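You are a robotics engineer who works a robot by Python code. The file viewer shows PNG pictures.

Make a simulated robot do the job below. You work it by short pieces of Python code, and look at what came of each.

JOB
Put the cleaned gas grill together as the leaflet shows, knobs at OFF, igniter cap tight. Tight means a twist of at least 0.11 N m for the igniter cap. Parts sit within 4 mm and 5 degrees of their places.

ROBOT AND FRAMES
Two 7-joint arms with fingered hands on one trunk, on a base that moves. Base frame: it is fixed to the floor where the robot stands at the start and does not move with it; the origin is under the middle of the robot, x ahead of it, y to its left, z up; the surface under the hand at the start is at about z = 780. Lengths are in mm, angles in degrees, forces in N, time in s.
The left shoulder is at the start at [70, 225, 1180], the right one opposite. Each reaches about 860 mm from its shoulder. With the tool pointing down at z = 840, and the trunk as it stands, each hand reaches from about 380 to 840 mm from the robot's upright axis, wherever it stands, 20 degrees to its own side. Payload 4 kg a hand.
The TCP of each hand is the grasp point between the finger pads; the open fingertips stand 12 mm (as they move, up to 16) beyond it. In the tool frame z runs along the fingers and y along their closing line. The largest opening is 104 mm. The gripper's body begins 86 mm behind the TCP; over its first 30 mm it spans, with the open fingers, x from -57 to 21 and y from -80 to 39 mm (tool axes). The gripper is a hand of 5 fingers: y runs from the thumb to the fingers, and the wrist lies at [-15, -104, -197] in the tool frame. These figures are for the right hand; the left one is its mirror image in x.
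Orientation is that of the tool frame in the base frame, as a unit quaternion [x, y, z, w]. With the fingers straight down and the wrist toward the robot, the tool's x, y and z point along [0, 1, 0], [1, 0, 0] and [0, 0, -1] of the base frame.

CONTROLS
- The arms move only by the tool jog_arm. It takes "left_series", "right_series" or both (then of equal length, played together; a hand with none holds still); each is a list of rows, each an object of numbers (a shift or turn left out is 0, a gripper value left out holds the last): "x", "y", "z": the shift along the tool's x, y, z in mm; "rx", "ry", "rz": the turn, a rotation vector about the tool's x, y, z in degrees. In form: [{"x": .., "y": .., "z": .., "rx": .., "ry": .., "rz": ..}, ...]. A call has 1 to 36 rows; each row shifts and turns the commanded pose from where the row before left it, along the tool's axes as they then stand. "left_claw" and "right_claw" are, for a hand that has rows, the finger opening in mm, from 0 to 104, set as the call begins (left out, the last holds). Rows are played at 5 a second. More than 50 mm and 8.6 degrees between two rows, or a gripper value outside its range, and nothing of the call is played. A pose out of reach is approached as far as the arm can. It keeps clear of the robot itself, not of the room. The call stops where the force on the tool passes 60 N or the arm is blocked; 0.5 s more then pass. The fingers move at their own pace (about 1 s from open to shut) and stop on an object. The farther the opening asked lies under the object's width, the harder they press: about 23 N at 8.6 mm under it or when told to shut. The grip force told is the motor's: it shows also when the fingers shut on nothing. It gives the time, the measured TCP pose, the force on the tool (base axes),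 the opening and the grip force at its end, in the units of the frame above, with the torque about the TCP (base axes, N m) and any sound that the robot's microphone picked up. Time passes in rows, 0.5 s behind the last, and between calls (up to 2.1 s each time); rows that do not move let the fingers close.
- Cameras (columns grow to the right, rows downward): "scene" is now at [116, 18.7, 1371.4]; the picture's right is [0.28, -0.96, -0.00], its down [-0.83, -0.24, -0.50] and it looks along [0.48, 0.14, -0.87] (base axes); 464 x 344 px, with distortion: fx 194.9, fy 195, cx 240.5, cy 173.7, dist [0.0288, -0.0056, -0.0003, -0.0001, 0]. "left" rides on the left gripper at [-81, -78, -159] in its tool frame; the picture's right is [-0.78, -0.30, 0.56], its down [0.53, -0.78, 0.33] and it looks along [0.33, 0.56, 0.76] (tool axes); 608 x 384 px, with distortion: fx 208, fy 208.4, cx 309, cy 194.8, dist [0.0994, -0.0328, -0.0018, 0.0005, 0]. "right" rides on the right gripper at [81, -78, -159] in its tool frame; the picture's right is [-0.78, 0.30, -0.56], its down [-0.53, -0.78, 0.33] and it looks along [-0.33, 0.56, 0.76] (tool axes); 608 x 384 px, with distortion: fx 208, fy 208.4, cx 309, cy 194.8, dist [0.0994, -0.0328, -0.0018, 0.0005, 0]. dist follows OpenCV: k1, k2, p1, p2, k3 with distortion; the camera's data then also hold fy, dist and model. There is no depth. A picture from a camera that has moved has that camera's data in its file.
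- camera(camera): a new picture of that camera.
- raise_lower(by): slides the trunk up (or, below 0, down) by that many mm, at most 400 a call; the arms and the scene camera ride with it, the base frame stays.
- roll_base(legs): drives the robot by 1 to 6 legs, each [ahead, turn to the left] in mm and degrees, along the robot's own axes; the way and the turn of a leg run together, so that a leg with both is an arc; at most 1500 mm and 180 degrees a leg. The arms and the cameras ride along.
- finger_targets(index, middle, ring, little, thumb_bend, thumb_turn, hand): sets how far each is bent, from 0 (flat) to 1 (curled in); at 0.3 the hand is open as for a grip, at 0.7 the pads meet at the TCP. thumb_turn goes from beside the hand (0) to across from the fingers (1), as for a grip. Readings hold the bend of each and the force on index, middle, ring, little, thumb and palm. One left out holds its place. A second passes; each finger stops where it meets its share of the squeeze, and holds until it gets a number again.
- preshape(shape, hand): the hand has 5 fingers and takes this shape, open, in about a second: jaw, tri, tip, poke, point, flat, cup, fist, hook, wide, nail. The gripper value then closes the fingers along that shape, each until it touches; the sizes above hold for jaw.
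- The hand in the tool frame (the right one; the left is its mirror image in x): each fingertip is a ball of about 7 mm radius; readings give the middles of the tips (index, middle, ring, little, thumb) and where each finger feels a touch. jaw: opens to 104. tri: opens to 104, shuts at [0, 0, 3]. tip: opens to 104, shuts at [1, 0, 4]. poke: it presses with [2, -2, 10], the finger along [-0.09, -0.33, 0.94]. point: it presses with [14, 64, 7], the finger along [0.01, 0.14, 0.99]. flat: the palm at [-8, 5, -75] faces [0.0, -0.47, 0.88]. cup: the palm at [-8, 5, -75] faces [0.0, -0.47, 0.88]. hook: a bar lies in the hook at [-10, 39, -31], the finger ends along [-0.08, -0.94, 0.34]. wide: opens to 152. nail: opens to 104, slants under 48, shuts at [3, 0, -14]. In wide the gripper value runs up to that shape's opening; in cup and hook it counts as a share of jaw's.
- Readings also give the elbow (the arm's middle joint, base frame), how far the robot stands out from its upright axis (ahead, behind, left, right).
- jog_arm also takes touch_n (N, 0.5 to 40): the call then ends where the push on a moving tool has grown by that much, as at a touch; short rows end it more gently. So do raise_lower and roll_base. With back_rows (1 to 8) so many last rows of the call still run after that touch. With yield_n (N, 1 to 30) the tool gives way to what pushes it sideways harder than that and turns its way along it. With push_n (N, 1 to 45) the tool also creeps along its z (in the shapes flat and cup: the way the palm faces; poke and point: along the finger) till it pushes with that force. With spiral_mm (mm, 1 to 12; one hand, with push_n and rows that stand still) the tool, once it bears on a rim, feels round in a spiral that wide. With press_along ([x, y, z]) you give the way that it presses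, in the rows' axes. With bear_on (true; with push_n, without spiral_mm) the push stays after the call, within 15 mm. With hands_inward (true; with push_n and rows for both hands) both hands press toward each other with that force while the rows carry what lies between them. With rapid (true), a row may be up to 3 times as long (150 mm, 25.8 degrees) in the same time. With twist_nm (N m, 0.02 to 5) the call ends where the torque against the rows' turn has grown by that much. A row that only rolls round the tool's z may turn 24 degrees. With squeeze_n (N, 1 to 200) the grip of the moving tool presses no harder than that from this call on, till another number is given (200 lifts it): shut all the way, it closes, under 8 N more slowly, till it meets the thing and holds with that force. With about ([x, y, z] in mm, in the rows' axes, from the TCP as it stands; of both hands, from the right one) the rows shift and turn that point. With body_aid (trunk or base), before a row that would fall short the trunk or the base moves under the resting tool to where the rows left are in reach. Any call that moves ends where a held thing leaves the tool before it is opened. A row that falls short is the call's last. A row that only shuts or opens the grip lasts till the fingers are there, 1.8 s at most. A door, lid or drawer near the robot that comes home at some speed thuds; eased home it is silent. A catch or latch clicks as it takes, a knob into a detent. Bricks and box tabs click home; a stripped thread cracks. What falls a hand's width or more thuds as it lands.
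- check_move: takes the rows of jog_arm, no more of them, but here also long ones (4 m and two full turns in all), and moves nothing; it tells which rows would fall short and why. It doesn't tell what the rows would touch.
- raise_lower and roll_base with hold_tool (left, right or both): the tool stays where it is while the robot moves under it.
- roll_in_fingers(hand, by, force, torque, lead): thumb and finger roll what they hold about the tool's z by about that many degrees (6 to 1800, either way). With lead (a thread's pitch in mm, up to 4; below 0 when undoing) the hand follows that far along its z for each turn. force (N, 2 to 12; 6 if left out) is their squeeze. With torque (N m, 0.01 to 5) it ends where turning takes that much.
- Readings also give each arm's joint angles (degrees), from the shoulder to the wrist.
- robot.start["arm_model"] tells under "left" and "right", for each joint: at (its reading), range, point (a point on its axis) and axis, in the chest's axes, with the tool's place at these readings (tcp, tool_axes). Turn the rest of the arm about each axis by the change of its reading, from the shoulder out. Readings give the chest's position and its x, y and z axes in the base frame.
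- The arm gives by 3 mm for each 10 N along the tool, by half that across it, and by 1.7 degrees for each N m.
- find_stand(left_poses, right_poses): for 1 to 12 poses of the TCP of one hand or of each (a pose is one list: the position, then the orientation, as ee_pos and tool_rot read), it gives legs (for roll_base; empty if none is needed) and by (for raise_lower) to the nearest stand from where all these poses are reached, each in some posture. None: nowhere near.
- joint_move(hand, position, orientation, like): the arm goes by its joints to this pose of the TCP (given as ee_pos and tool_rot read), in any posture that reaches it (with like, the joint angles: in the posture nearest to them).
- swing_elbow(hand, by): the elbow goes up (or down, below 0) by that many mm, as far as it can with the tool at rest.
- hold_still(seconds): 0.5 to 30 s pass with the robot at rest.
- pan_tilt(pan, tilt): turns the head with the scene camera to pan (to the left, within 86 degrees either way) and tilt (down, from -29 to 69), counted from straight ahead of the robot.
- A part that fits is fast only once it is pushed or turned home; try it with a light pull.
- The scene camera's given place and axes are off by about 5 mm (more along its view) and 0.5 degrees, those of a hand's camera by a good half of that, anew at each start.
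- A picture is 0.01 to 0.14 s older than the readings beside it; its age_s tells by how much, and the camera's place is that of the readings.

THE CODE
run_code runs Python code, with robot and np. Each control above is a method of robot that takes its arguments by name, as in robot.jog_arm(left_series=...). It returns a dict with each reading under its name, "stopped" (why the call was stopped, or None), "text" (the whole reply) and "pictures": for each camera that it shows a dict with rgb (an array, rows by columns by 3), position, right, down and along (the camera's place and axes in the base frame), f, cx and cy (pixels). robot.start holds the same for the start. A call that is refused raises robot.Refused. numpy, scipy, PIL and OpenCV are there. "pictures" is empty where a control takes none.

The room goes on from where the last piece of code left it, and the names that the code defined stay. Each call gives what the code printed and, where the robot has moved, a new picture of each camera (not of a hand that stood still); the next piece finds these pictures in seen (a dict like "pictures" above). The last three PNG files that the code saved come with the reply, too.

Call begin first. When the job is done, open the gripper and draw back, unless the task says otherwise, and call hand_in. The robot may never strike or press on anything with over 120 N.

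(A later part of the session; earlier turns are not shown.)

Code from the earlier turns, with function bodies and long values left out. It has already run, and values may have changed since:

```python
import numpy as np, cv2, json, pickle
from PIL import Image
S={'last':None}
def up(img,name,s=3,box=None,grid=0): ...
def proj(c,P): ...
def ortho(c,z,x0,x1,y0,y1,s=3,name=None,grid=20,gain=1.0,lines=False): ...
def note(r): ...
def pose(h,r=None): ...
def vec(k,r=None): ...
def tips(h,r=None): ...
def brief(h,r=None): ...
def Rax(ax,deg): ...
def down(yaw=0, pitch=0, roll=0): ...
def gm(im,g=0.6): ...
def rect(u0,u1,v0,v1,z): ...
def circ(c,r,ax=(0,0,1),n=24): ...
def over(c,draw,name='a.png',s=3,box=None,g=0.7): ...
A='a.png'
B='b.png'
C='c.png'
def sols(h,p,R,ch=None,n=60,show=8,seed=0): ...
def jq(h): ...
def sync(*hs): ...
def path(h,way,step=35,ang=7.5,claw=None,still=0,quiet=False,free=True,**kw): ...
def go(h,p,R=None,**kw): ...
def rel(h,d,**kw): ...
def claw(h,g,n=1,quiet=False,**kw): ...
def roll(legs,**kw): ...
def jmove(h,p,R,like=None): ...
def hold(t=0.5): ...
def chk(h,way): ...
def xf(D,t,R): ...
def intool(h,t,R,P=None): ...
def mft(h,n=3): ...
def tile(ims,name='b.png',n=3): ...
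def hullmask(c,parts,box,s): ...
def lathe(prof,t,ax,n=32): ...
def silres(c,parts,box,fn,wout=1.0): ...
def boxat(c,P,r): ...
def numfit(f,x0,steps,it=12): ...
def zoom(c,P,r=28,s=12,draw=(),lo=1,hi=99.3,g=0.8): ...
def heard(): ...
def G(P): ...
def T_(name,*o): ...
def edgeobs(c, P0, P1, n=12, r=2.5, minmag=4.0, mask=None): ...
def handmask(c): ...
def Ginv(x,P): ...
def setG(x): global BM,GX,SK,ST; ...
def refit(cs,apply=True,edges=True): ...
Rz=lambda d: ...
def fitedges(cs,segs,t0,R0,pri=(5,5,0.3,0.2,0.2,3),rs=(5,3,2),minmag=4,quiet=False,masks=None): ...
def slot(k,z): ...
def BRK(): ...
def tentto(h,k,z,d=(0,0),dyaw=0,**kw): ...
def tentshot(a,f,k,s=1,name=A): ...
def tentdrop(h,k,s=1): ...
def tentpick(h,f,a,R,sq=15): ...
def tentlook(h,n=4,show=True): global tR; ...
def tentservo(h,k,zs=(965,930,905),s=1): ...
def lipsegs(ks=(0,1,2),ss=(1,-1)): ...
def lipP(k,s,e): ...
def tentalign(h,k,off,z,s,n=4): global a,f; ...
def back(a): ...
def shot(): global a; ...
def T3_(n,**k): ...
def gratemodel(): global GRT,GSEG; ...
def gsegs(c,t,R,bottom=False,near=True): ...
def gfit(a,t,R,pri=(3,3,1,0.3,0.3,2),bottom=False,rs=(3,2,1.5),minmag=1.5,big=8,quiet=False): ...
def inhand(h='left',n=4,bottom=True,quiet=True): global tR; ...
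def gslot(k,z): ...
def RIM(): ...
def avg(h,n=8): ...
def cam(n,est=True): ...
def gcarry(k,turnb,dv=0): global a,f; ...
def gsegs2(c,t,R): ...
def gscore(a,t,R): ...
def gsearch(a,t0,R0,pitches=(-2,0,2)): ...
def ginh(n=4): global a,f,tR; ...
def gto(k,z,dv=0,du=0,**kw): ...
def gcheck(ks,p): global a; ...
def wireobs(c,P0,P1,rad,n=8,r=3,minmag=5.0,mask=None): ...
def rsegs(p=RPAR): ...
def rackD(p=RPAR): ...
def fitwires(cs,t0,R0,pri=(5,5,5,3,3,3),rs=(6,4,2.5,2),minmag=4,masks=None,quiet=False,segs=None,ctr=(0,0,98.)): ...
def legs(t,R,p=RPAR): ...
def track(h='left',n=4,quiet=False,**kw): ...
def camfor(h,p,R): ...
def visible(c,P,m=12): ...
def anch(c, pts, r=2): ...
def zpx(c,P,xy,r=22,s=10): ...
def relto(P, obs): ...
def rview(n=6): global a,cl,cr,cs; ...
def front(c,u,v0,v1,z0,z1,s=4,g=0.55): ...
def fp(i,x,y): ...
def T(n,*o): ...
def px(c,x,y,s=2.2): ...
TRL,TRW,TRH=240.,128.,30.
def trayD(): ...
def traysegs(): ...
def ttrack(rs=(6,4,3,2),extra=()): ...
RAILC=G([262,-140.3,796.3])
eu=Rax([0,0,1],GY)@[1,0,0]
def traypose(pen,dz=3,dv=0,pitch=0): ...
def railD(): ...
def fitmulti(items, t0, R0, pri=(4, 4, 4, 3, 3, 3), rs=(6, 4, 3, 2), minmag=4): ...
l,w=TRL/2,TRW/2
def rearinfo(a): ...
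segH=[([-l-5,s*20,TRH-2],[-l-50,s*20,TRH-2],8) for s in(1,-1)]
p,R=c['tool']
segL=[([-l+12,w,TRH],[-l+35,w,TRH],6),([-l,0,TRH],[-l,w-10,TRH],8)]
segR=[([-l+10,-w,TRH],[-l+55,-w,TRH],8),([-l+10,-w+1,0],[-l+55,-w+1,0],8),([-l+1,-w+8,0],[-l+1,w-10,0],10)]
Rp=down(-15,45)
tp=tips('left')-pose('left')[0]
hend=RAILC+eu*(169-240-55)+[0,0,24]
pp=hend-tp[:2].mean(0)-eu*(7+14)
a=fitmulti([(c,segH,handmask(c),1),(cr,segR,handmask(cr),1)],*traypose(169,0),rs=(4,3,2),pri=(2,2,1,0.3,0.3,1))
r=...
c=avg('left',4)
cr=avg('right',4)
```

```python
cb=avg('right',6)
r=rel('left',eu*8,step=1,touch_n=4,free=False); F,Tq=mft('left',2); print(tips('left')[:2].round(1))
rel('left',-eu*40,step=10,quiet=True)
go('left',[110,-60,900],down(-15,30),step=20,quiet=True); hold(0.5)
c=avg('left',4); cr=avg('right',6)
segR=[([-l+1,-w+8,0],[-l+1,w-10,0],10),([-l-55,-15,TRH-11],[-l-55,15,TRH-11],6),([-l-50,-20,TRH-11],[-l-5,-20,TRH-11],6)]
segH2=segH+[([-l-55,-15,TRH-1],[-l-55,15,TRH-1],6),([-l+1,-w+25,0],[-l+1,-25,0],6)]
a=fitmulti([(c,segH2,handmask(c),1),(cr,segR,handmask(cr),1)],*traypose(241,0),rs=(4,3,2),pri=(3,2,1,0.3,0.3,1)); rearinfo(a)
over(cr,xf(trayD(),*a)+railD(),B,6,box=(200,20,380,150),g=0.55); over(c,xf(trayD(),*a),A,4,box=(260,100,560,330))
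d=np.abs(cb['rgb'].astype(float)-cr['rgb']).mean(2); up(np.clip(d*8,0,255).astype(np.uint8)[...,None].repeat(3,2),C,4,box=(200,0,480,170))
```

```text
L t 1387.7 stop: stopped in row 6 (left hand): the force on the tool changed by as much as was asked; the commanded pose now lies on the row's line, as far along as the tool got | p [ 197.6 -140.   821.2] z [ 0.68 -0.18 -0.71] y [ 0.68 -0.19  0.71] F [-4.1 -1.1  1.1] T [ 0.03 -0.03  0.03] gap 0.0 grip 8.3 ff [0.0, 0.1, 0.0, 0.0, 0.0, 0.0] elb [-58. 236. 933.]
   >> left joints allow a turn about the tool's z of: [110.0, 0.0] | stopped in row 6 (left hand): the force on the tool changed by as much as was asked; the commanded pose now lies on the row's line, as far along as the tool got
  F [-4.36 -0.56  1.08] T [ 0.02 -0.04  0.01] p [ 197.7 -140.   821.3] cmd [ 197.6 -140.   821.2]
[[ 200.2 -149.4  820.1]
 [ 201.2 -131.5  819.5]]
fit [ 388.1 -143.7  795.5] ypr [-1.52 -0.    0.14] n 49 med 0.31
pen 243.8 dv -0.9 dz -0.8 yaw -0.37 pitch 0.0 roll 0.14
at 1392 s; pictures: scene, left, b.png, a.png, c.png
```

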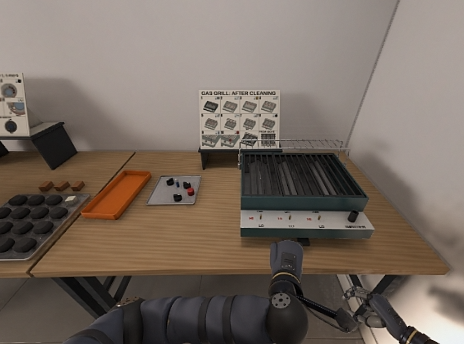

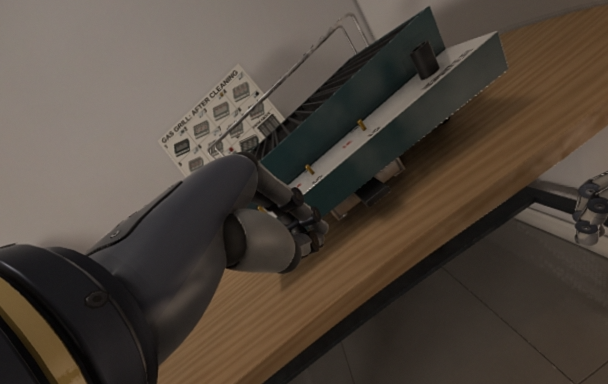

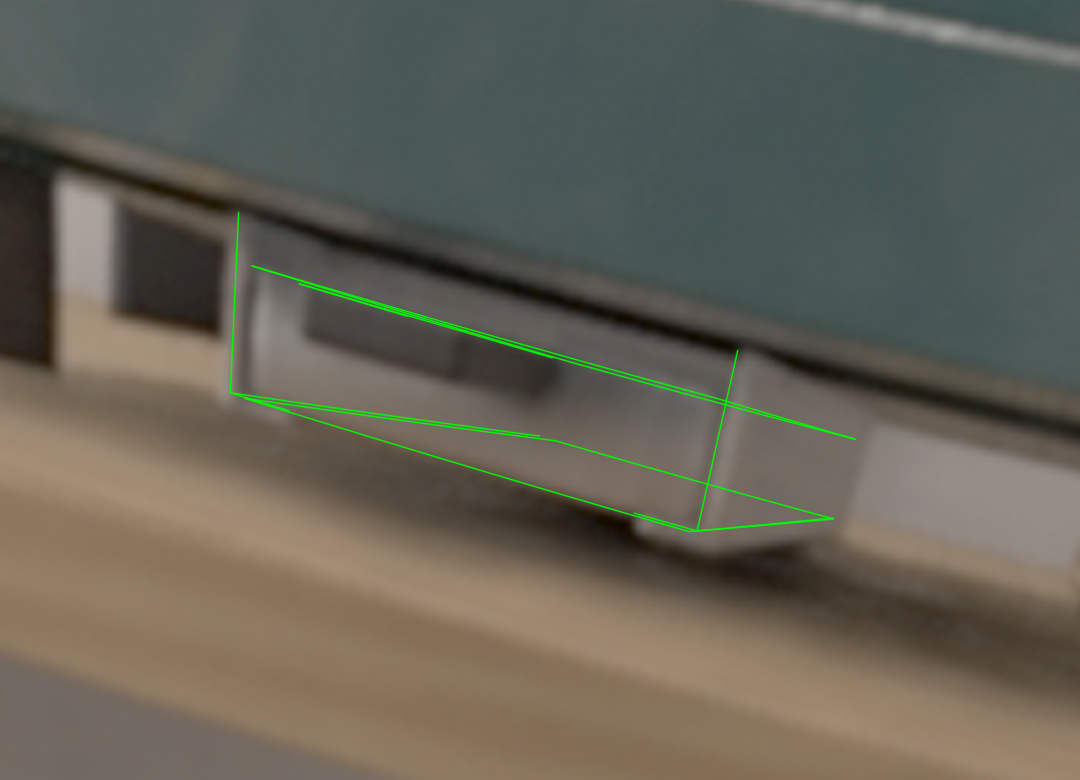

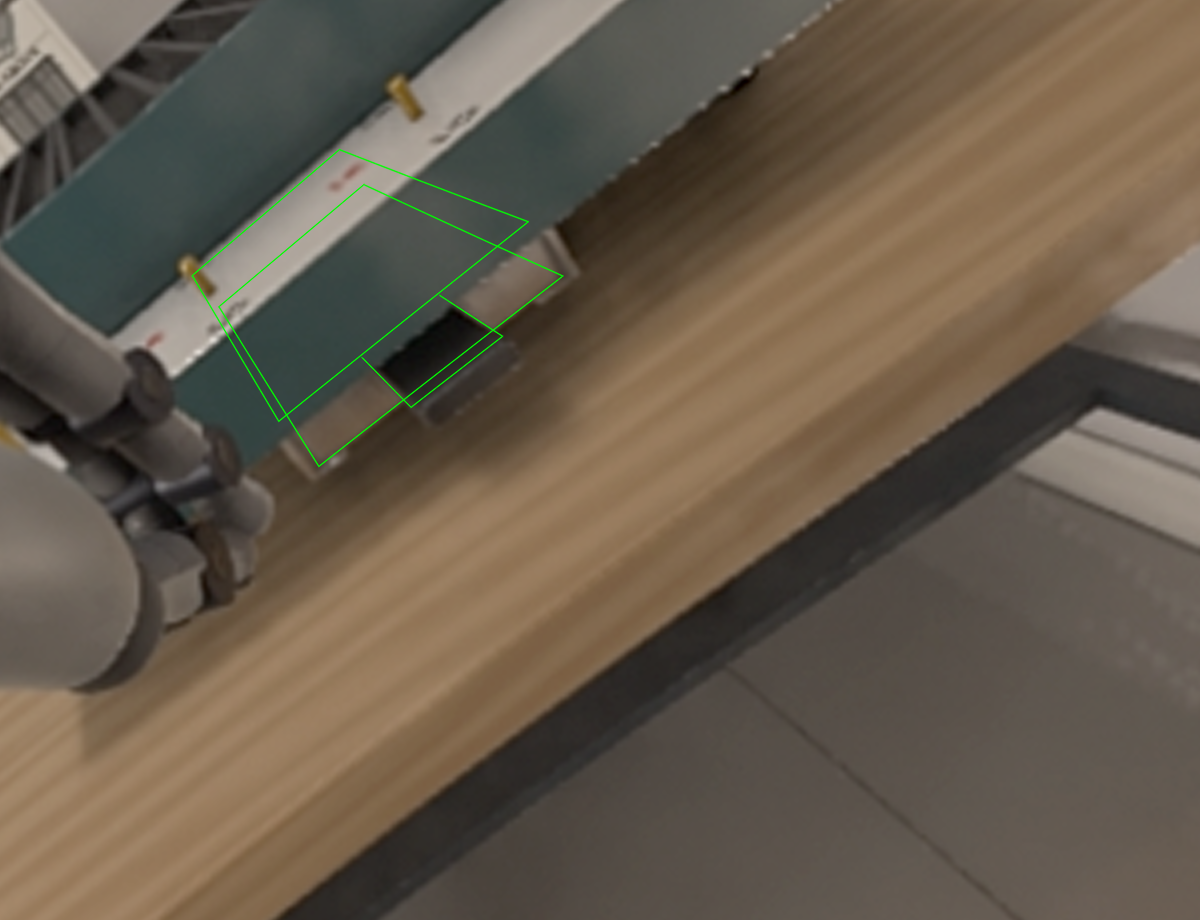

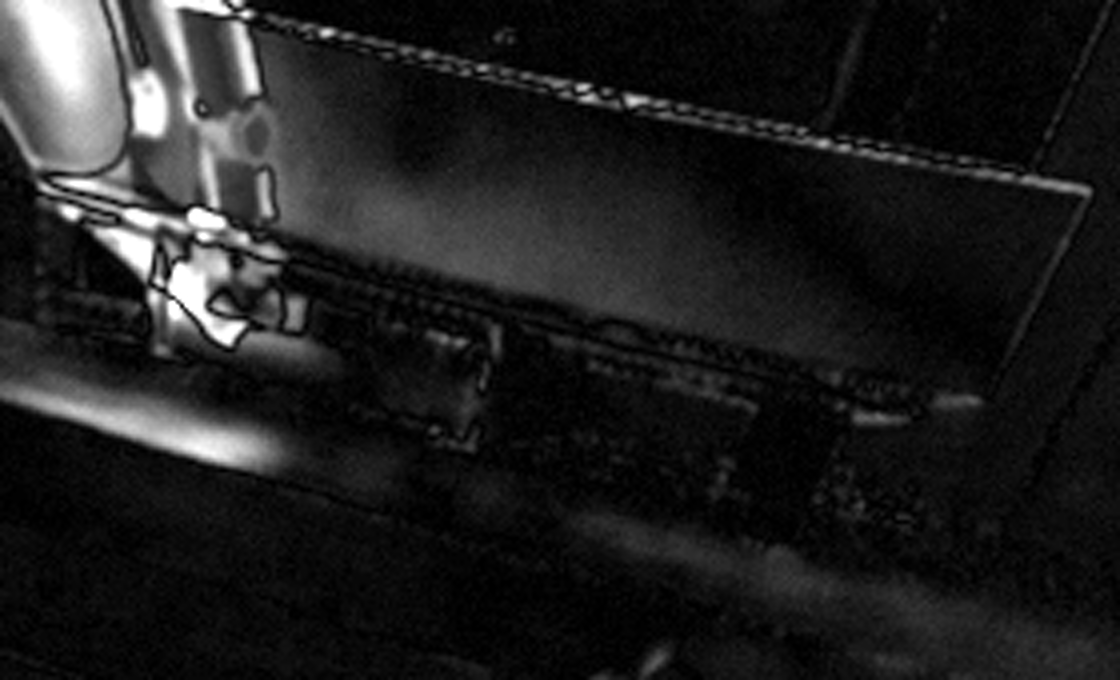

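```python
claw('left',20,n=1,quiet=True)
path('right',[(np.array([60,-300,850.]),down(5,20,20)),(np.array([120,-330,980.]),down(10,0))],step=30,ang=5)
go('left',[190,-20,975],down(-10,0),step=25,ang=5); hold(0.5)
p1=avg('left',6); p2=avg('right',6); p3=avg('scene',4)
up(gm(p1),A,2.2); up(gm(p2),B,2.2)
Image.fromarray(np.vstack([gm(ortho(c_,889,210,320,-380,100,2.8,grid=20),0.7) for c_ in (p1,p2)])).save(C)
```

```text
R t 1396.2 stop: None | p [ 121.6 -327.6  980.3] z [-0.  0. -1.] y [ 0.98  0.18 -0.  ] F [ 0.4 -0.2 -0.4] T [0.   0.01 0.03] gap 23.0 grip 0.2 ff [0.1, 0.0, 0.0, 0.1, 0.0, 0.1] elb [-163. -331. 1423.]
   >> right joints allow a turn about the tool's z of: [170.0, -350.0]
L t 1398.0 stop: None | p [194.8 -17.8 974.6] z [-0.01 -0.01 -1.  ] y [ 0.99 -0.17 -0.  ] F [0.2 0.1 0.5] T [ 0.01  0.03 -0.01] gap 19.4 grip 0.1 ff [0.0, 0.1, 0.0, 0.1, 0.0, 0.0] elb [  26.  282. 1029.]
   >> left joints allow a turn about the tool's z of: [140.0, -80.0]
at 1398 s; pictures: scene, right, left, a.png, b.png, c.png
```

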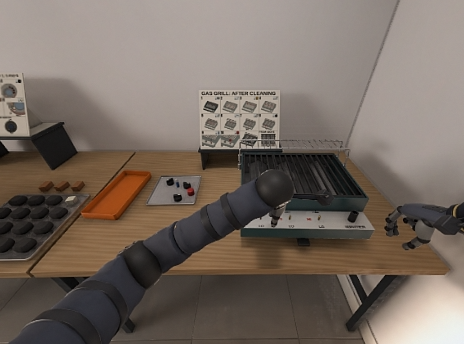

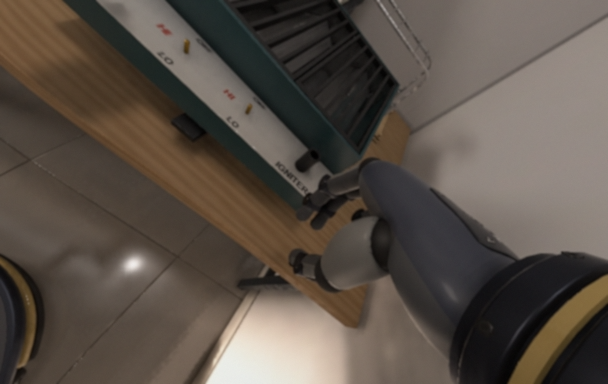

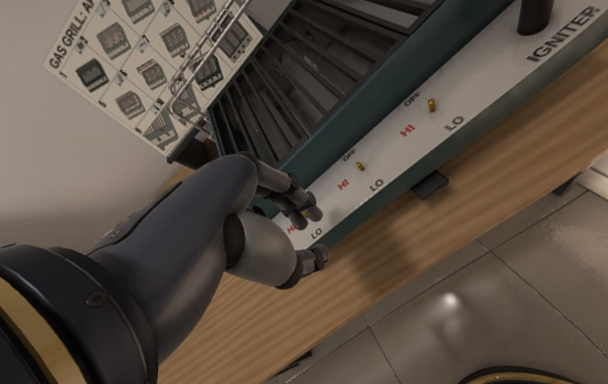

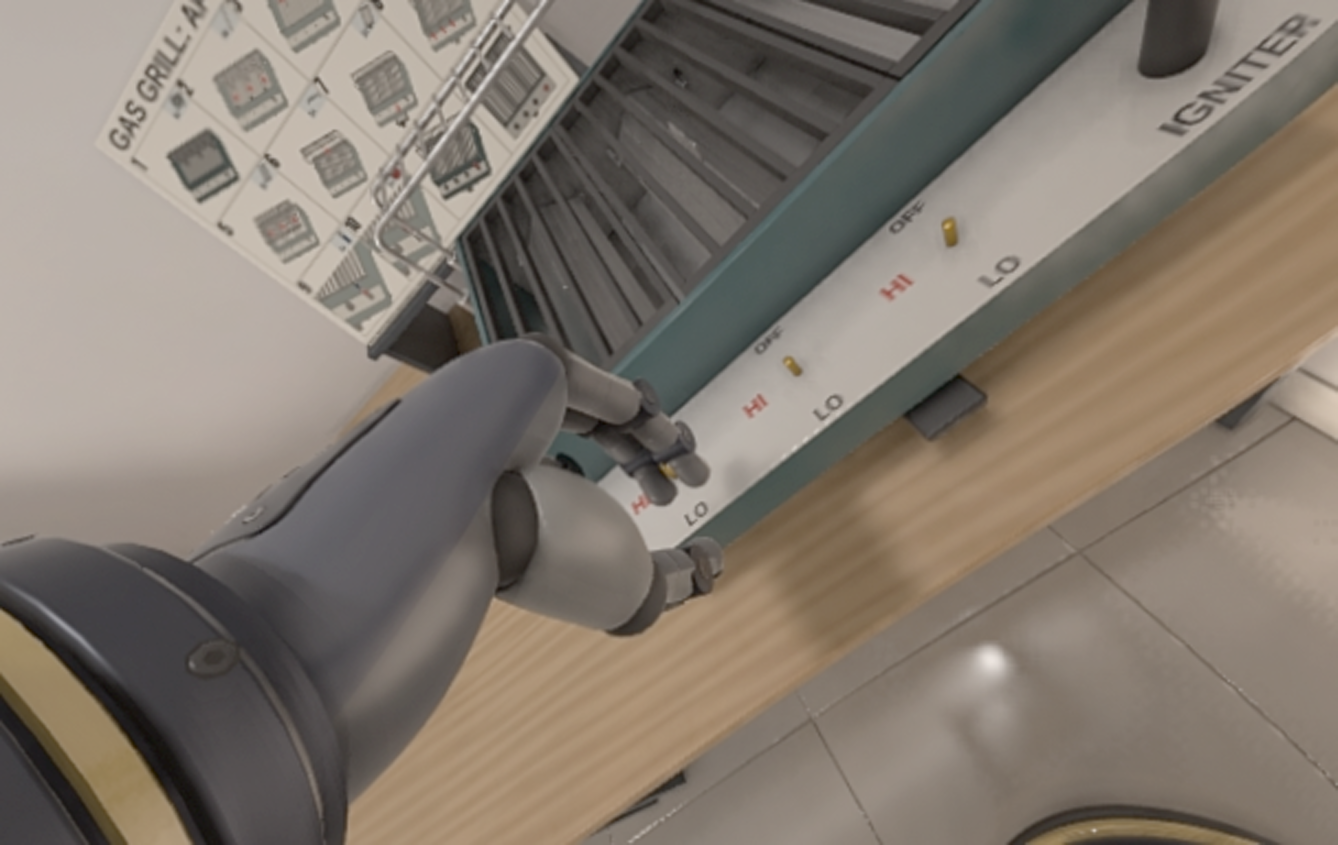

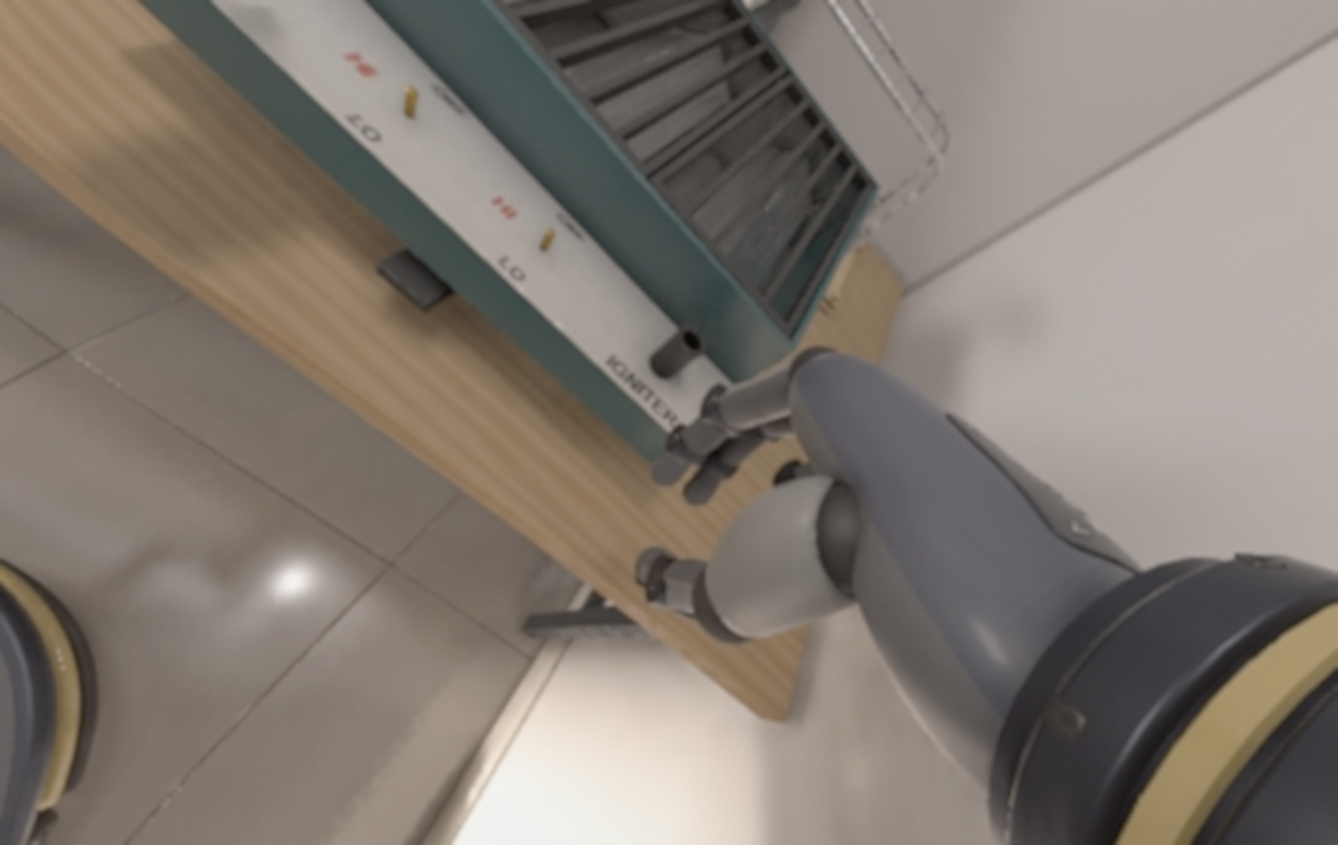

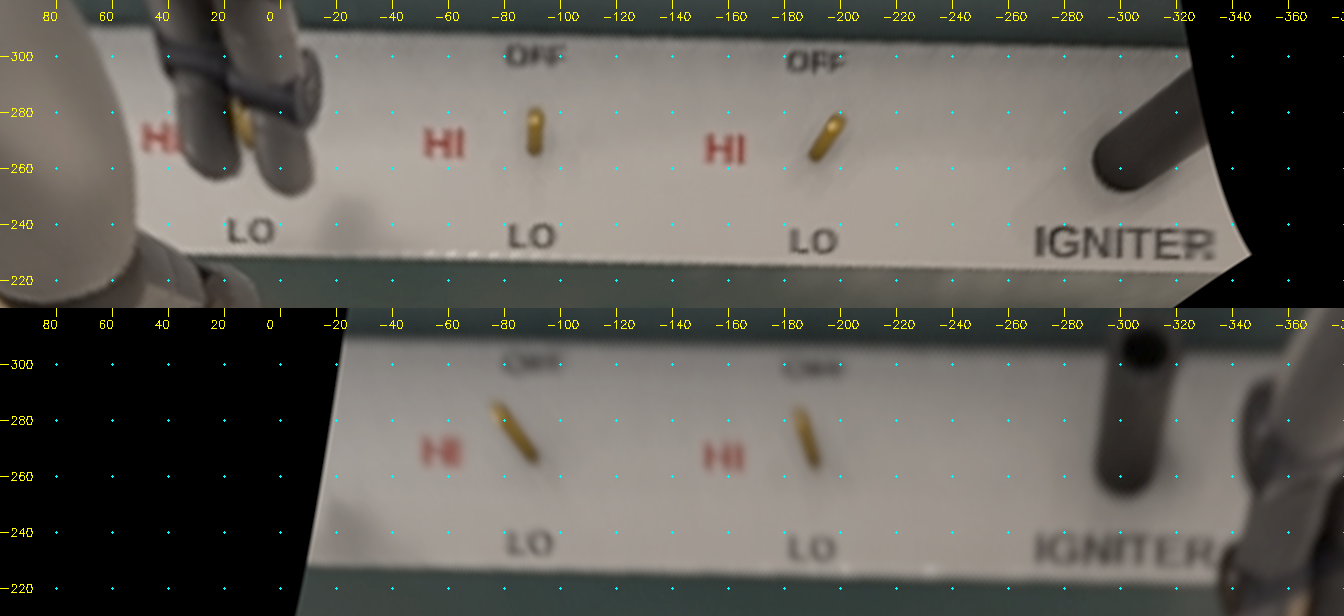

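```python
STM=[np.array([270,10,889.]),np.array([268,-90.5,889.]),np.array([266,-191,889.])]
Rv=down(55); off=camfor('left',[0,0,0],Rv)['position']; print(off)
PV=[np.array([s[0]-68,s[1]-38,977.])-off for s in STM]; print(PV)
for p,s in zip(PV,STM): print(proj(camfor('left',p,Rv),s+[0,0,10]))
chk('left',[(np.array([165,0,930.]),Rv),(PV[1],Rv),(PV[2],Rv),(PV[0],Rv)])
```

```text
[  21.97 -107.39  152.55]
[array([180.03,  79.39, 824.45]), array([178.03, -21.11, 824.45]), array([ 176.03, -121.61,  824.45])]
[434.74  76.04]
[434.74  76.04]
[434.74  76.04]
left hand would fall short: row 4, 5 (row 4: the arm would meet the robot's body; short by 79.0 mm and 0.0 degrees; another posture of the arm reaches the last pose; with body_aid the robot looks for a place from which the rows are in reach)
at 1398 s; pictures: scene
```

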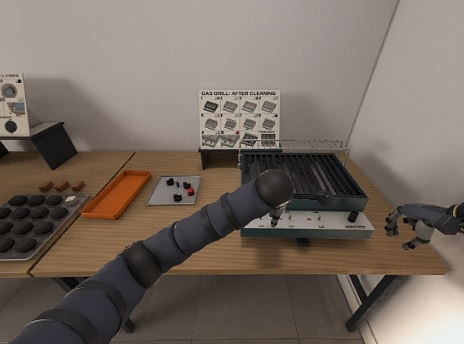

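```python
go('left',[150,60,960],down(20),step=25,ang=6,quiet=True)
roll([[0,-15]])
chk('left',[(np.array([160,70,900.]),Rv),(PV[0],Rv),(PV[1],Rv),(PV[2],Rv)])
go('left',[160,79,900],Rv,step=25,ang=6,quiet=True)
SV=[]
for p in PV:
    r=go('left',p,Rv,step=20,touch_n=5); hold(0.5); SV.append(avg('left',8))
tile([zoom(c_,s+[0,0,10],32,7) for c_,s in zip(SV,STM)],B)
up(gm(SV[1]),A,2.2)
```

```text
base [-337.75   85.87  -15.3 ] None chest z 1178.9 [] elbows [ 103.  237. 1086.] [-272. -363. 1428.]
every row is in reach
L t 1407.4 stop: None | p [182.8  80.3 825.4] z [ 0.  0. -1.] y [0.58 0.82 0.  ] F [ 0.2 -0.5  0.3] T [-0.01 -0.03  0.02] gap 19.4 grip 0.0 ff [0.0, 0.0, 0.1, 0.1, 0.0, 0.1] elb [ 115.  287. 1144.]
   >> left joints allow a turn about the tool's z of: [120.0, -30.0]
L t 1412.6 stop: None | p [177.7 -20.3 824.2] z [-0.  0. -1.] y [ 0.57  0.82 -0.  ] F [-0.6  0.6  0.5] T [ 0.01 -0.02 -0.02] gap 19.4 grip 0.0 ff [0.0, 0.0, 0.1, 0.0, 0.0, 0.0] elb [  98.  194. 1128.]
   >> left joints allow a turn about the tool's z of: [130.0, -40.0]
L t 1417.5 stop: None | p [ 175.  -122.8  824.1] z [-0.  0. -1.] y [0.57 0.82 0.  ] F [-0.   0.3 -0.2] T [ 0.02 -0.    0.02] gap 19.4 grip 0.1 ff [0.0, 0.0, 0.0, 0.0, 0.0, 0.0] elb [  47.   94. 1098.]
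   >> left joints allow a turn about the tool's z of: [120.0, -10.0]
at 1418 s; pictures: scene, right, left, b.png, a.png
```

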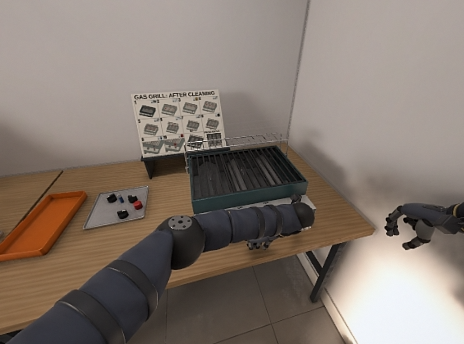

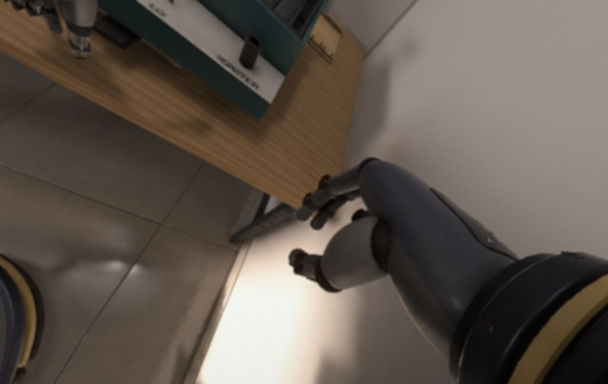

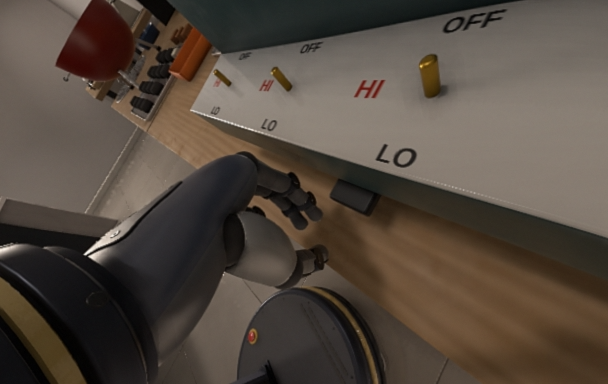

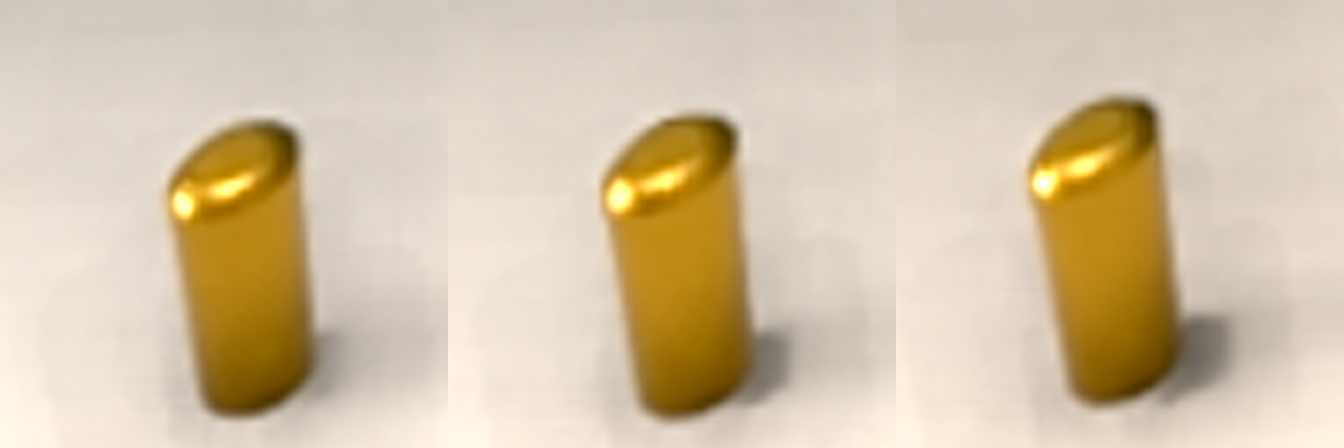

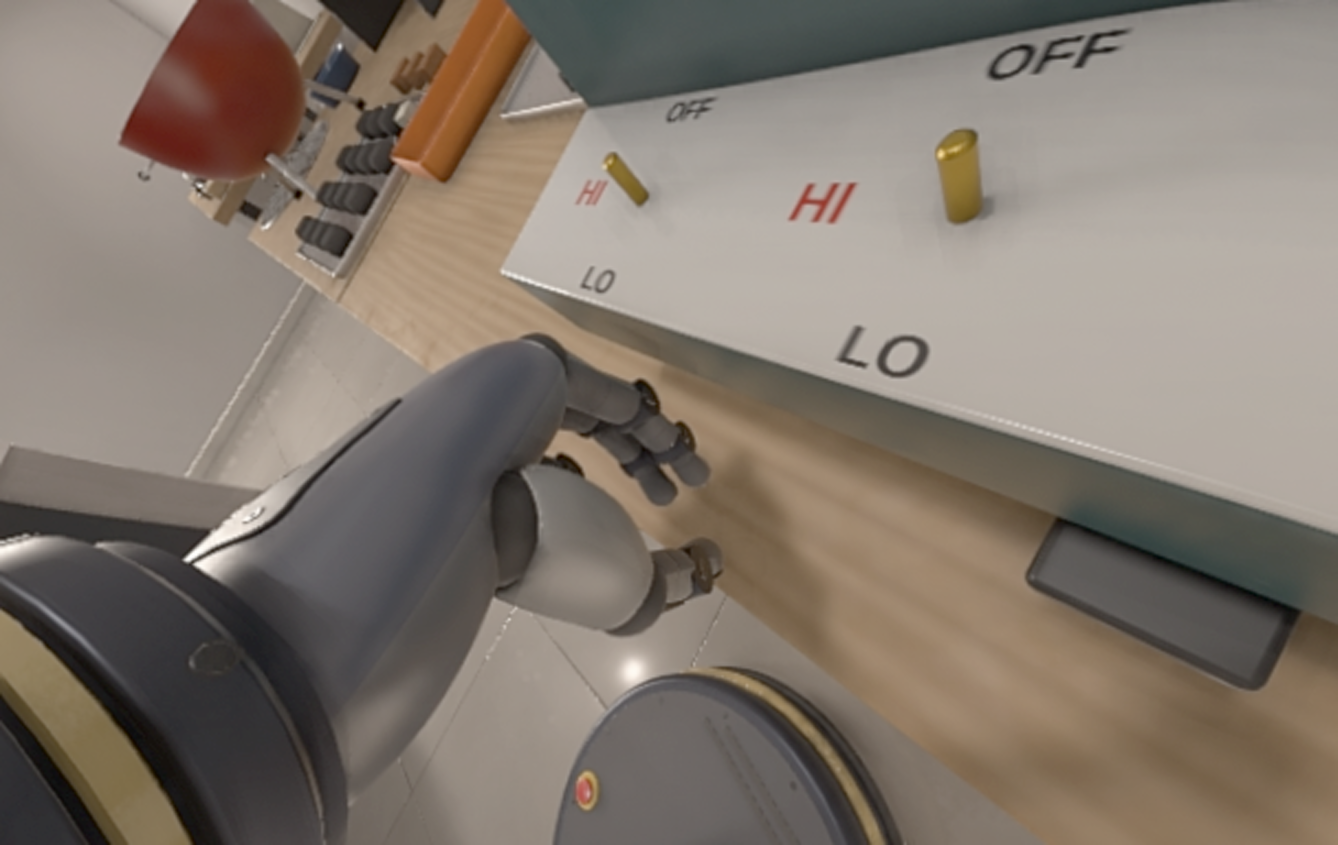

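```python
def stemparts(x): return lathe([(0,x[3],x[2]-0.8,x[3]),(x[2]-0.8,x[3],x[2],x[3]-0.8)],[x[0],x[1],889.],[0,0,1])
def brs(im):
    w=im.astype(np.float32); return np.clip(((w[...,1]-w[...,2])/(w[...,1]+10)-0.14)/0.45,0,1)
SX=[]
for i,s in enumerate(STM):
    cs_=[c_ for c_ in SV[i:]+[p1,p2] if visible(c_,s+[0,0,10],15)]
    bx=[boxat(c_,s+[0,0,9],int(18*208/np.linalg.norm(c_['position']-s)*1.2)+5) for c_ in cs_]
    f=lambda x: np.concatenate([silres(c_,stemparts(x),b,brs) for c_,b in zip(cs_,bx)])
    x,e=numfit(f,[s[0],s[1],18,3],[.4,.4,.4,.15]); print(len(cs_),x.round(2),round(e,1)); SX.append(x)
ims=[]
for c_,x in zip(SV,SX):
    ims.append(ortho(c_,889+x[2],x[0]-9,x[0]+9,x[1]-9,x[1]+9,24,grid=0))
    cv2.circle(ims[-1],(216,216),72,(0,255,0),1)
tile([gm(i,0.6) for i in ims],A)
```

```text
3 [267.89   8.18  17.1    2.46] 57.7
4 [266.02 -91.65  17.25   2.47] 53.5
3 [ 265.05 -190.69   17.1     2.56] 20.3
at 1418 s; pictures: a.png
```

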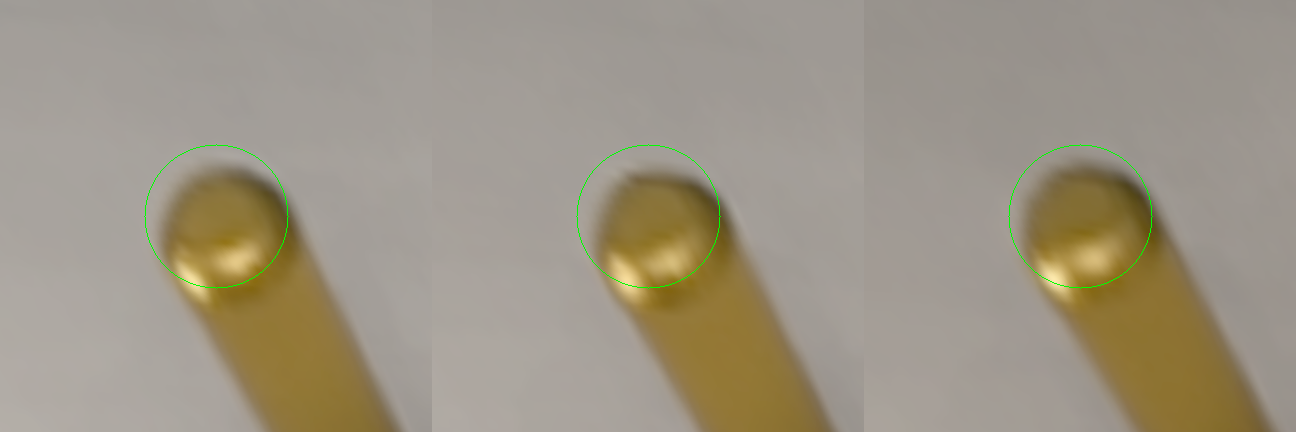

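```python
STM=[np.array([268.3,8.5,889.]),np.array([266.4,-91.3,889.]),np.array([264.7,-191,889.])]; STH=17.5
go('left',[160,-100,940],Rv,step=25,quiet=True)
go('left',[170,180,1040],down(-10),step=35,ang=6,quiet=True)
note(robot.swing_elbow(hand='right',by=-300)); sync('right'); print(vec('right_elbow'),jq('right'))
go('right',[90,-300,1040],down(0),step=30,quiet=True); print(vec('right_elbow'),jq('right'))
roll([[0,55],[290,0],[0,-45]])
brief('left'); brief('right')
```

```text
[-310.62 -396.77 1406.8 ] [-15.8 137.  -20.4 117.2 -24.4   4.7 150. ]
   (resync right [-43.4 -69.5 -26.5] [0.1 0.5 2.2] )
[-275.59 -361.19 1433.2 ] [-19.4 146.7  -9.4 119.2 -36.6   4.9 173.5]
base [-120.95  265.19   -5.8 ] None chest z 1179.3 [] elbows [ 151.  753. 1238.] [  17. -161. 1432.]
L t 1432.8 stop: None | p [ 365.8  444.9 1039.3] z [-0.  0. -1.] y [ 1.   -0.01 -0.  ] F [ 0.5 -0.4 -1.3] T [ 0.02  0.01 -0.05] gap 19.4 grip 0.0 ff [0.1, 0.0, 0.0, 0.0, 0.0, 0.0] elb [ 151.  753. 1238.]
R t 1432.8 stop: None | p [ 337.2 -117.1 1012.6] z [-0.    0.01 -1.  ] y [ 0.99  0.13 -0.  ] F [-0.1 -0.1  0.1] T [ 0.02  0.06 -0.01] gap 23.0 grip 0.2 ff [0.1, 0.0, 0.0, 0.1, 0.0, 0.0] elb [  17. -161. 1432.]
at 1433 s; pictures: scene, right, left
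```

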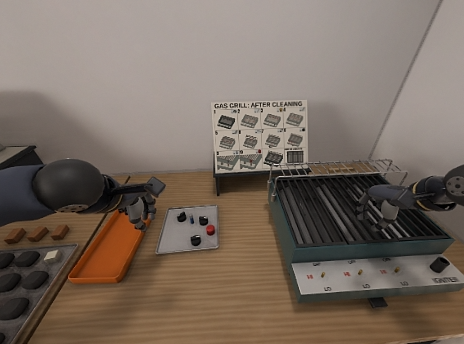

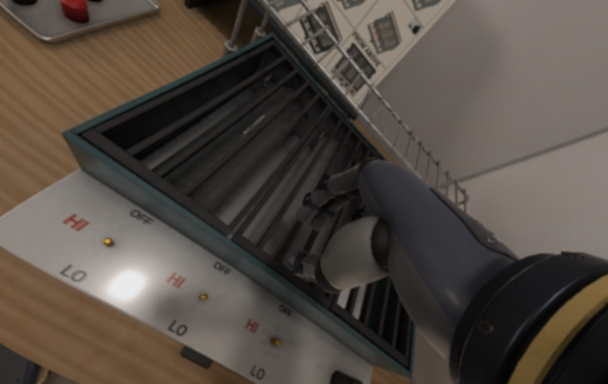

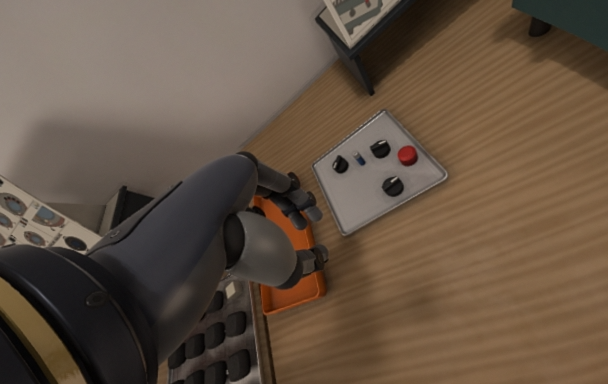

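```python
print(jq('right'),jq('left'))
so=sols('right',[380,-60,1120],down(30),n=80)
print('pick k1'); sols('right',[483,369,800],down(0),n=50,show=4)
print('place S3'); sols('right',[265,-191,912],Rax([0,1,0],-15)@down(90),n=50,show=4)
print('place S1 left'); sols('left',[268,8,912],Rax([0,1,0],-15)@down(-90),n=50,show=4);
```

```text
[-19.5 146.7  -9.4 119.2 -36.2   4.9 173.1] [ 113.8   63.8 -104.3  132.2   66.7  -78.2   76.5]
  q [ 98.  66. -75. 104.  96. -74.   4.] m 40.0 elb [  47. -272. 1206.] wr [ 297. -125. 1317.]
  q [111.  66. -91. 104. 101. -68.   3.] m 40.0 elb [  37. -272. 1233.] wr [ 297. -125. 1317.]
  q [ 86.  63. -59. 104.  92. -80.   5.] m 35.0 elb [  59. -268. 1177.] wr [ 297. -125. 1317.]
  q [-39. 119.  49. 104. 114. -53.  -2.] m 27.0 elb [  16. -257. 1307.] wr [ 297. -125. 1317.]
  q [-28. 126.  33. 104. 125. -46.  -8.] m 21.0 elb [   9. -237. 1348.] wr [ 297. -125. 1317.]
  q [  62.   48.  -23.  104.   76. -101.    2.] m 14.0 elb [ 110. -226. 1091.] wr [ 297. -125. 1317.]
  q [-20. 138.  16. 104. -34.  36. 157.] m 9.0 elb [   7. -194. 1405.] wr [ 297. -125. 1317.]
  q [-60. 114.  77. 104. 104. -64.   2.] m 6.0 elb [  30. -271. 1253.] wr [ 297. -125. 1317.]
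pick k1
  q [ 65. -11. -87.  56.  30. -68.  72.] m 12.0 elb [ 223.   89. 1045.] wr [378. 354. 997.]
  q [  73.  -12. -100.   56. -139.   63. -101.] m 11.0 elb [ 236.   91. 1080.] wr [379. 354. 997.]
  q [ 53. -14. -66.  56.  11. -73.  59.] m 9.0 elb [191. 107. 995.] wr [379. 354. 997.]
  q [  59.  -12.  -78.   56. -159.   71. -114.] m 5.0 elb [ 209.   94. 1020.] wr [378. 354. 997.]
place S3
  q [ 62.  88. -74.  97. -53.  67.  76.] m 47.0 elb [ -76. -296. 1169.] wr [ 228. -295. 1106.]
  q [ 27.  86. -37.  97. -56.  69.  78.] m 46.0 elb [ -78. -296. 1157.] wr [ 228. -295. 1106.]
  q [  6.  81. -10.  97. 118. -74. -98.] m 41.0 elb [ -81. -292. 1125.] wr [ 229. -295. 1107.]
  q [  32.   87.  -42.   97.  125.  -68. -102.] m 39.0 elb [ -78. -296. 1159.] wr [ 228. -295. 1106.]
place S1 left
  q [ 68.  -3. -82.  96.  48. -66.   8.] m 20.0 elb [ 272.  417. 1057.] wr [ 231.  113. 1107.]
  q [ 101.   -7. -113.   96.   63.  -37.   34.] m 16.0 elb [ 285.  391. 1233.] wr [ 231.  113. 1106.]
  q [ 106.   -9. -117.   96. -116.   31. -141.] m 14.0 elb [ 275.  379. 1260.] wr [ 231.  113. 1106.]
  q [ 45. -10. -62.  96.  32. -83. -12.] m 13.0 elb [197. 384. 959.] wr [ 231.  112. 1106.]
at 1433 s; pictures: none, as the robot has not moved
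```

```python
r=go('right',[345,-110,1100],down(10),step=25)
r=jmove('right',[380,-60,1130],down(30),like=[86,63,-59,104,92,-80,5]); print(jq('right'))
KN=[np.array([483,369,783.5]),np.array([571,346,783.5]),np.array([597,436,783.5])]
go('left',[500,520,900],down(0),step=30,quiet=True)
r=go('left',[500,505,835],down(0),step=20,touch_n=4); hold(0.5); k_1=avg('left',8)
up(gm(k_1),A,2.2); tile([zoom(k_1,k+[0,0,12],32,7) for k in KN],B)
```

```text
R t 1434.5 stop: None | p [ 344.6 -109.3 1101.2] z [-0. -0. -1.] y [ 0.98  0.18 -0.  ] F [ 0.5 -0.4  0.1] T [-0.   -0.02  0.01] gap 23.0 grip 0.0 ff [0.0, 0.0, 0.0, 0.0, 0.0, 0.0] elb [ -25. -158. 1446.]
   >> right joints allow a turn about the tool's z of: [0.0, -160.0]
R t 1441.0 stop: None | p [ 379.8  -59.8 1130.2] z [ 0.  0. -1.] y [0.87 0.5  0.  ] F [ 0.7 -0.1 -0.7] T [ 0.02 -0.02  0.04] gap 23.0 grip 0.1 ff [0.0, 0.0, 0.0, 0.0, 0.1, 0.0] elb [  67. -270. 1173.]
[ 81.4  61.8 -52.9 104.   89.7 -82.7   5.3]
L t 1446.7 stop: None | p [502.4 505.6 833.9] z [ 0.  0. -1.] y [1. 0. 0.] F [-0.4  0.1  0.1] T [-0.02  0.    0.01] gap 19.4 grip 0.0 ff [0.0, 0.0, 0.0, 0.0, 0.0, 0.0] elb [ 199.  722. 1162.]
   >> left joints allow a turn about the tool's z of: [20.0, -160.0]
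at 1447 s; pictures: scene, right, left, a.png, b.png
```

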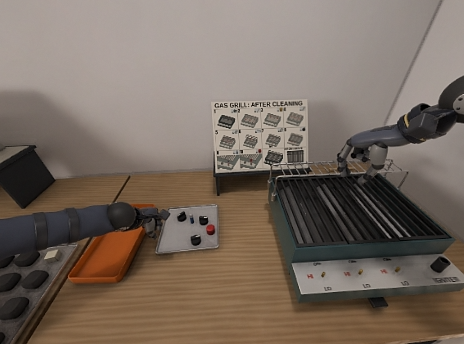

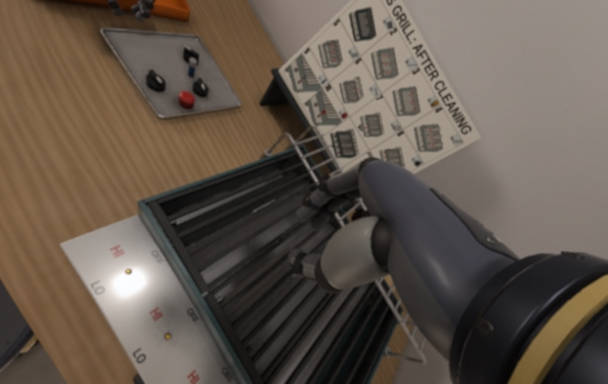

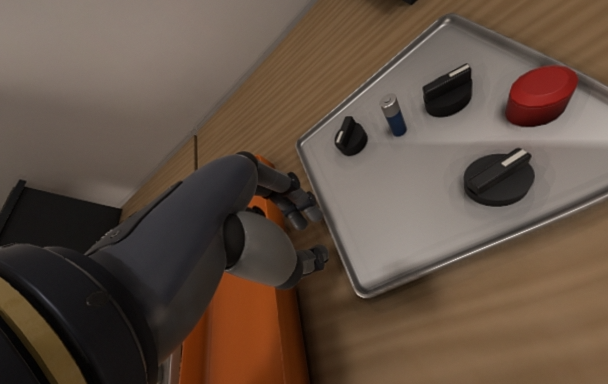

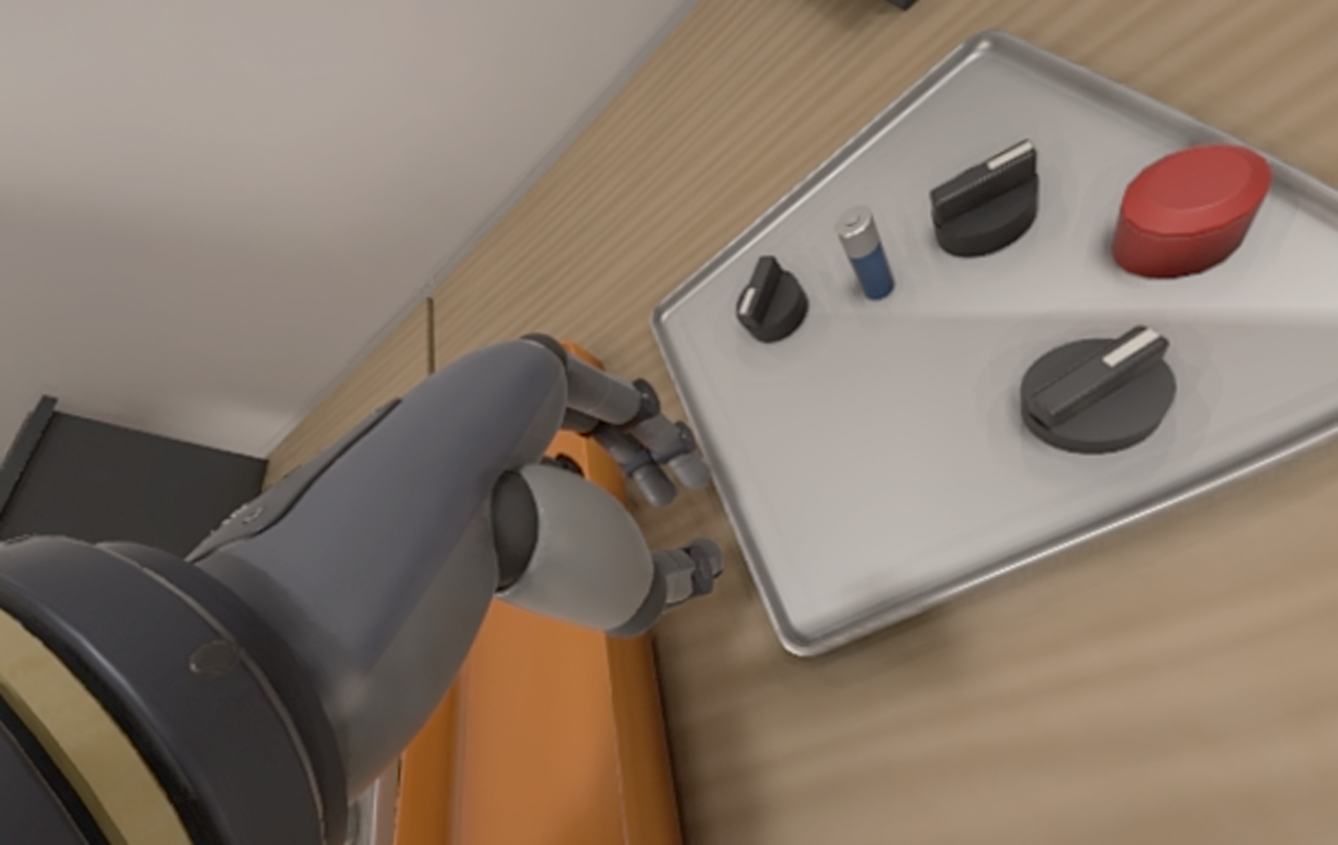

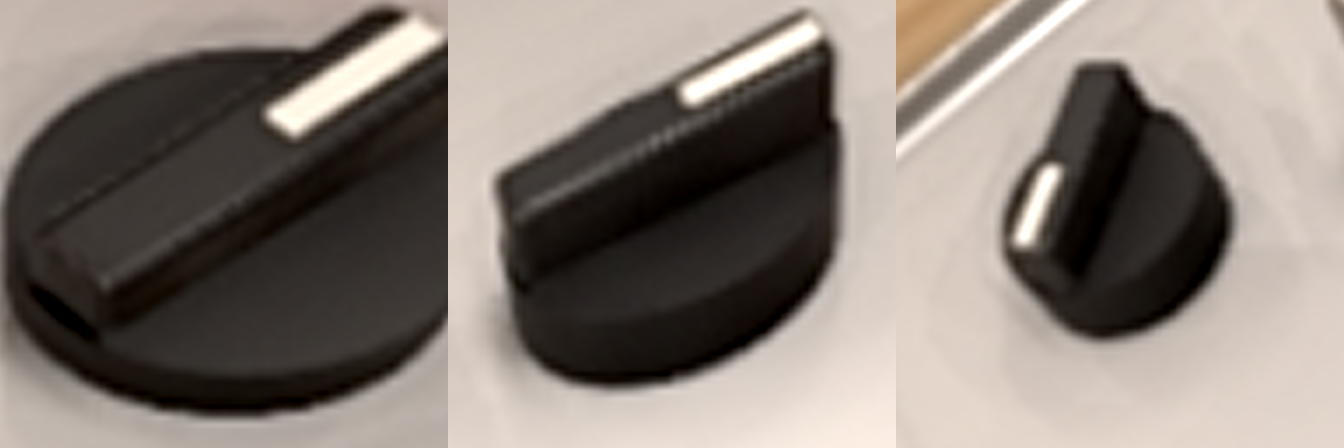

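```python
go('left',[450,470,870],down(5,10),step=25,quiet=True)
go('left',[420,440,830],down(5,25),step=25,ang=6,quiet=True); hold(0.5); k_2=avg('left',8)
go('left',[500,420,900],down(-20,10),step=25,ang=6,quiet=True)
go('left',[600,400,885],down(-55,5),step=25,ang=6,quiet=True); hold(0.5); k_3=avg('left',8)
src='''
KP=dict(r=19.,h=11.,L=18.,w=5.,H=24.,s0=5.,s1=17.,sw=1.8)
def box8(x0,x1,y0,y1,z0,z1): return np.array([[x,y,z] for x in(x0,x1) for y in(y0,y1) for z in(z0,z1)],float)
def knobparts(t,R,p=None):
    p=p or KP
    return xf([np.vstack([circ([0,0,0],p['r'],n=40),circ([0,0,p['h']],p['r'],n=40)]),box8(-p['L'],p['L'],-p['w'],p['w'],p['h'],p['H']-1),box8(-p['L']+1,p['L']-1,-p['w']+1,p['w']-1,p['h'],p['H'])],t,R)
def stripe(t,R,p=None):
    p=p or KP; return xf([box8(p['s0'],p['s1'],-p['sw'],p['sw'],p['H'],p['H']+0.3)],t,R)
def knobD(t,R,p=None):
    p=p or KP
    return xf([circ([0,0,0],p['r']),circ([0,0,p['h']],p['r']),rect(-p['L'],p['L'],-p['w'],p['w'],p['H']),rect(p['s0'],p['s1'],-p['sw'],p['sw'],p['H'])],t,R)
def hm(c,parts,box):
    return cv2.resize(hullmask(c,parts,np.array(box),6),None,fx=1/6,fy=1/6,interpolation=cv2.INTER_AREA)
def darkobs(c,box,lo=None,hi=None):
    g=c['rgb'][box[1]:box[3],box[0]:box[2]].astype(np.float32).max(2)
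    bg=np.percentile(g,75) if hi is None else hi; d=(np.percentile(g,8) if lo is None else lo)
    d=d+0.22*(bg-d); bg=bg-0.12*(bg-d)
    return np.clip((bg-g)/(bg-d),0,1)
def knobres(c,t,R,box,o,p=None,wt=None):
    m=np.clip(hm(c,knobparts(t,R,p),box)-hm(c,stripe(t,R,p),box),0,1); m=cv2.GaussianBlur(m,(0,0),0.6)
    r=m-o
    return (r if wt is None else r*wt).ravel()
'''
open('lib13.py','w').write(src); exec(src)
KV=[k_1,k_2,k_3]
tile([zoom(c_,k+[0,0,12],40,5.5) for c_ in KV[1:] for k in KN],B); up(gm(k_3),A,2)
```

```text
at 1454 s; pictures: scene, left, b.png, a.png
```

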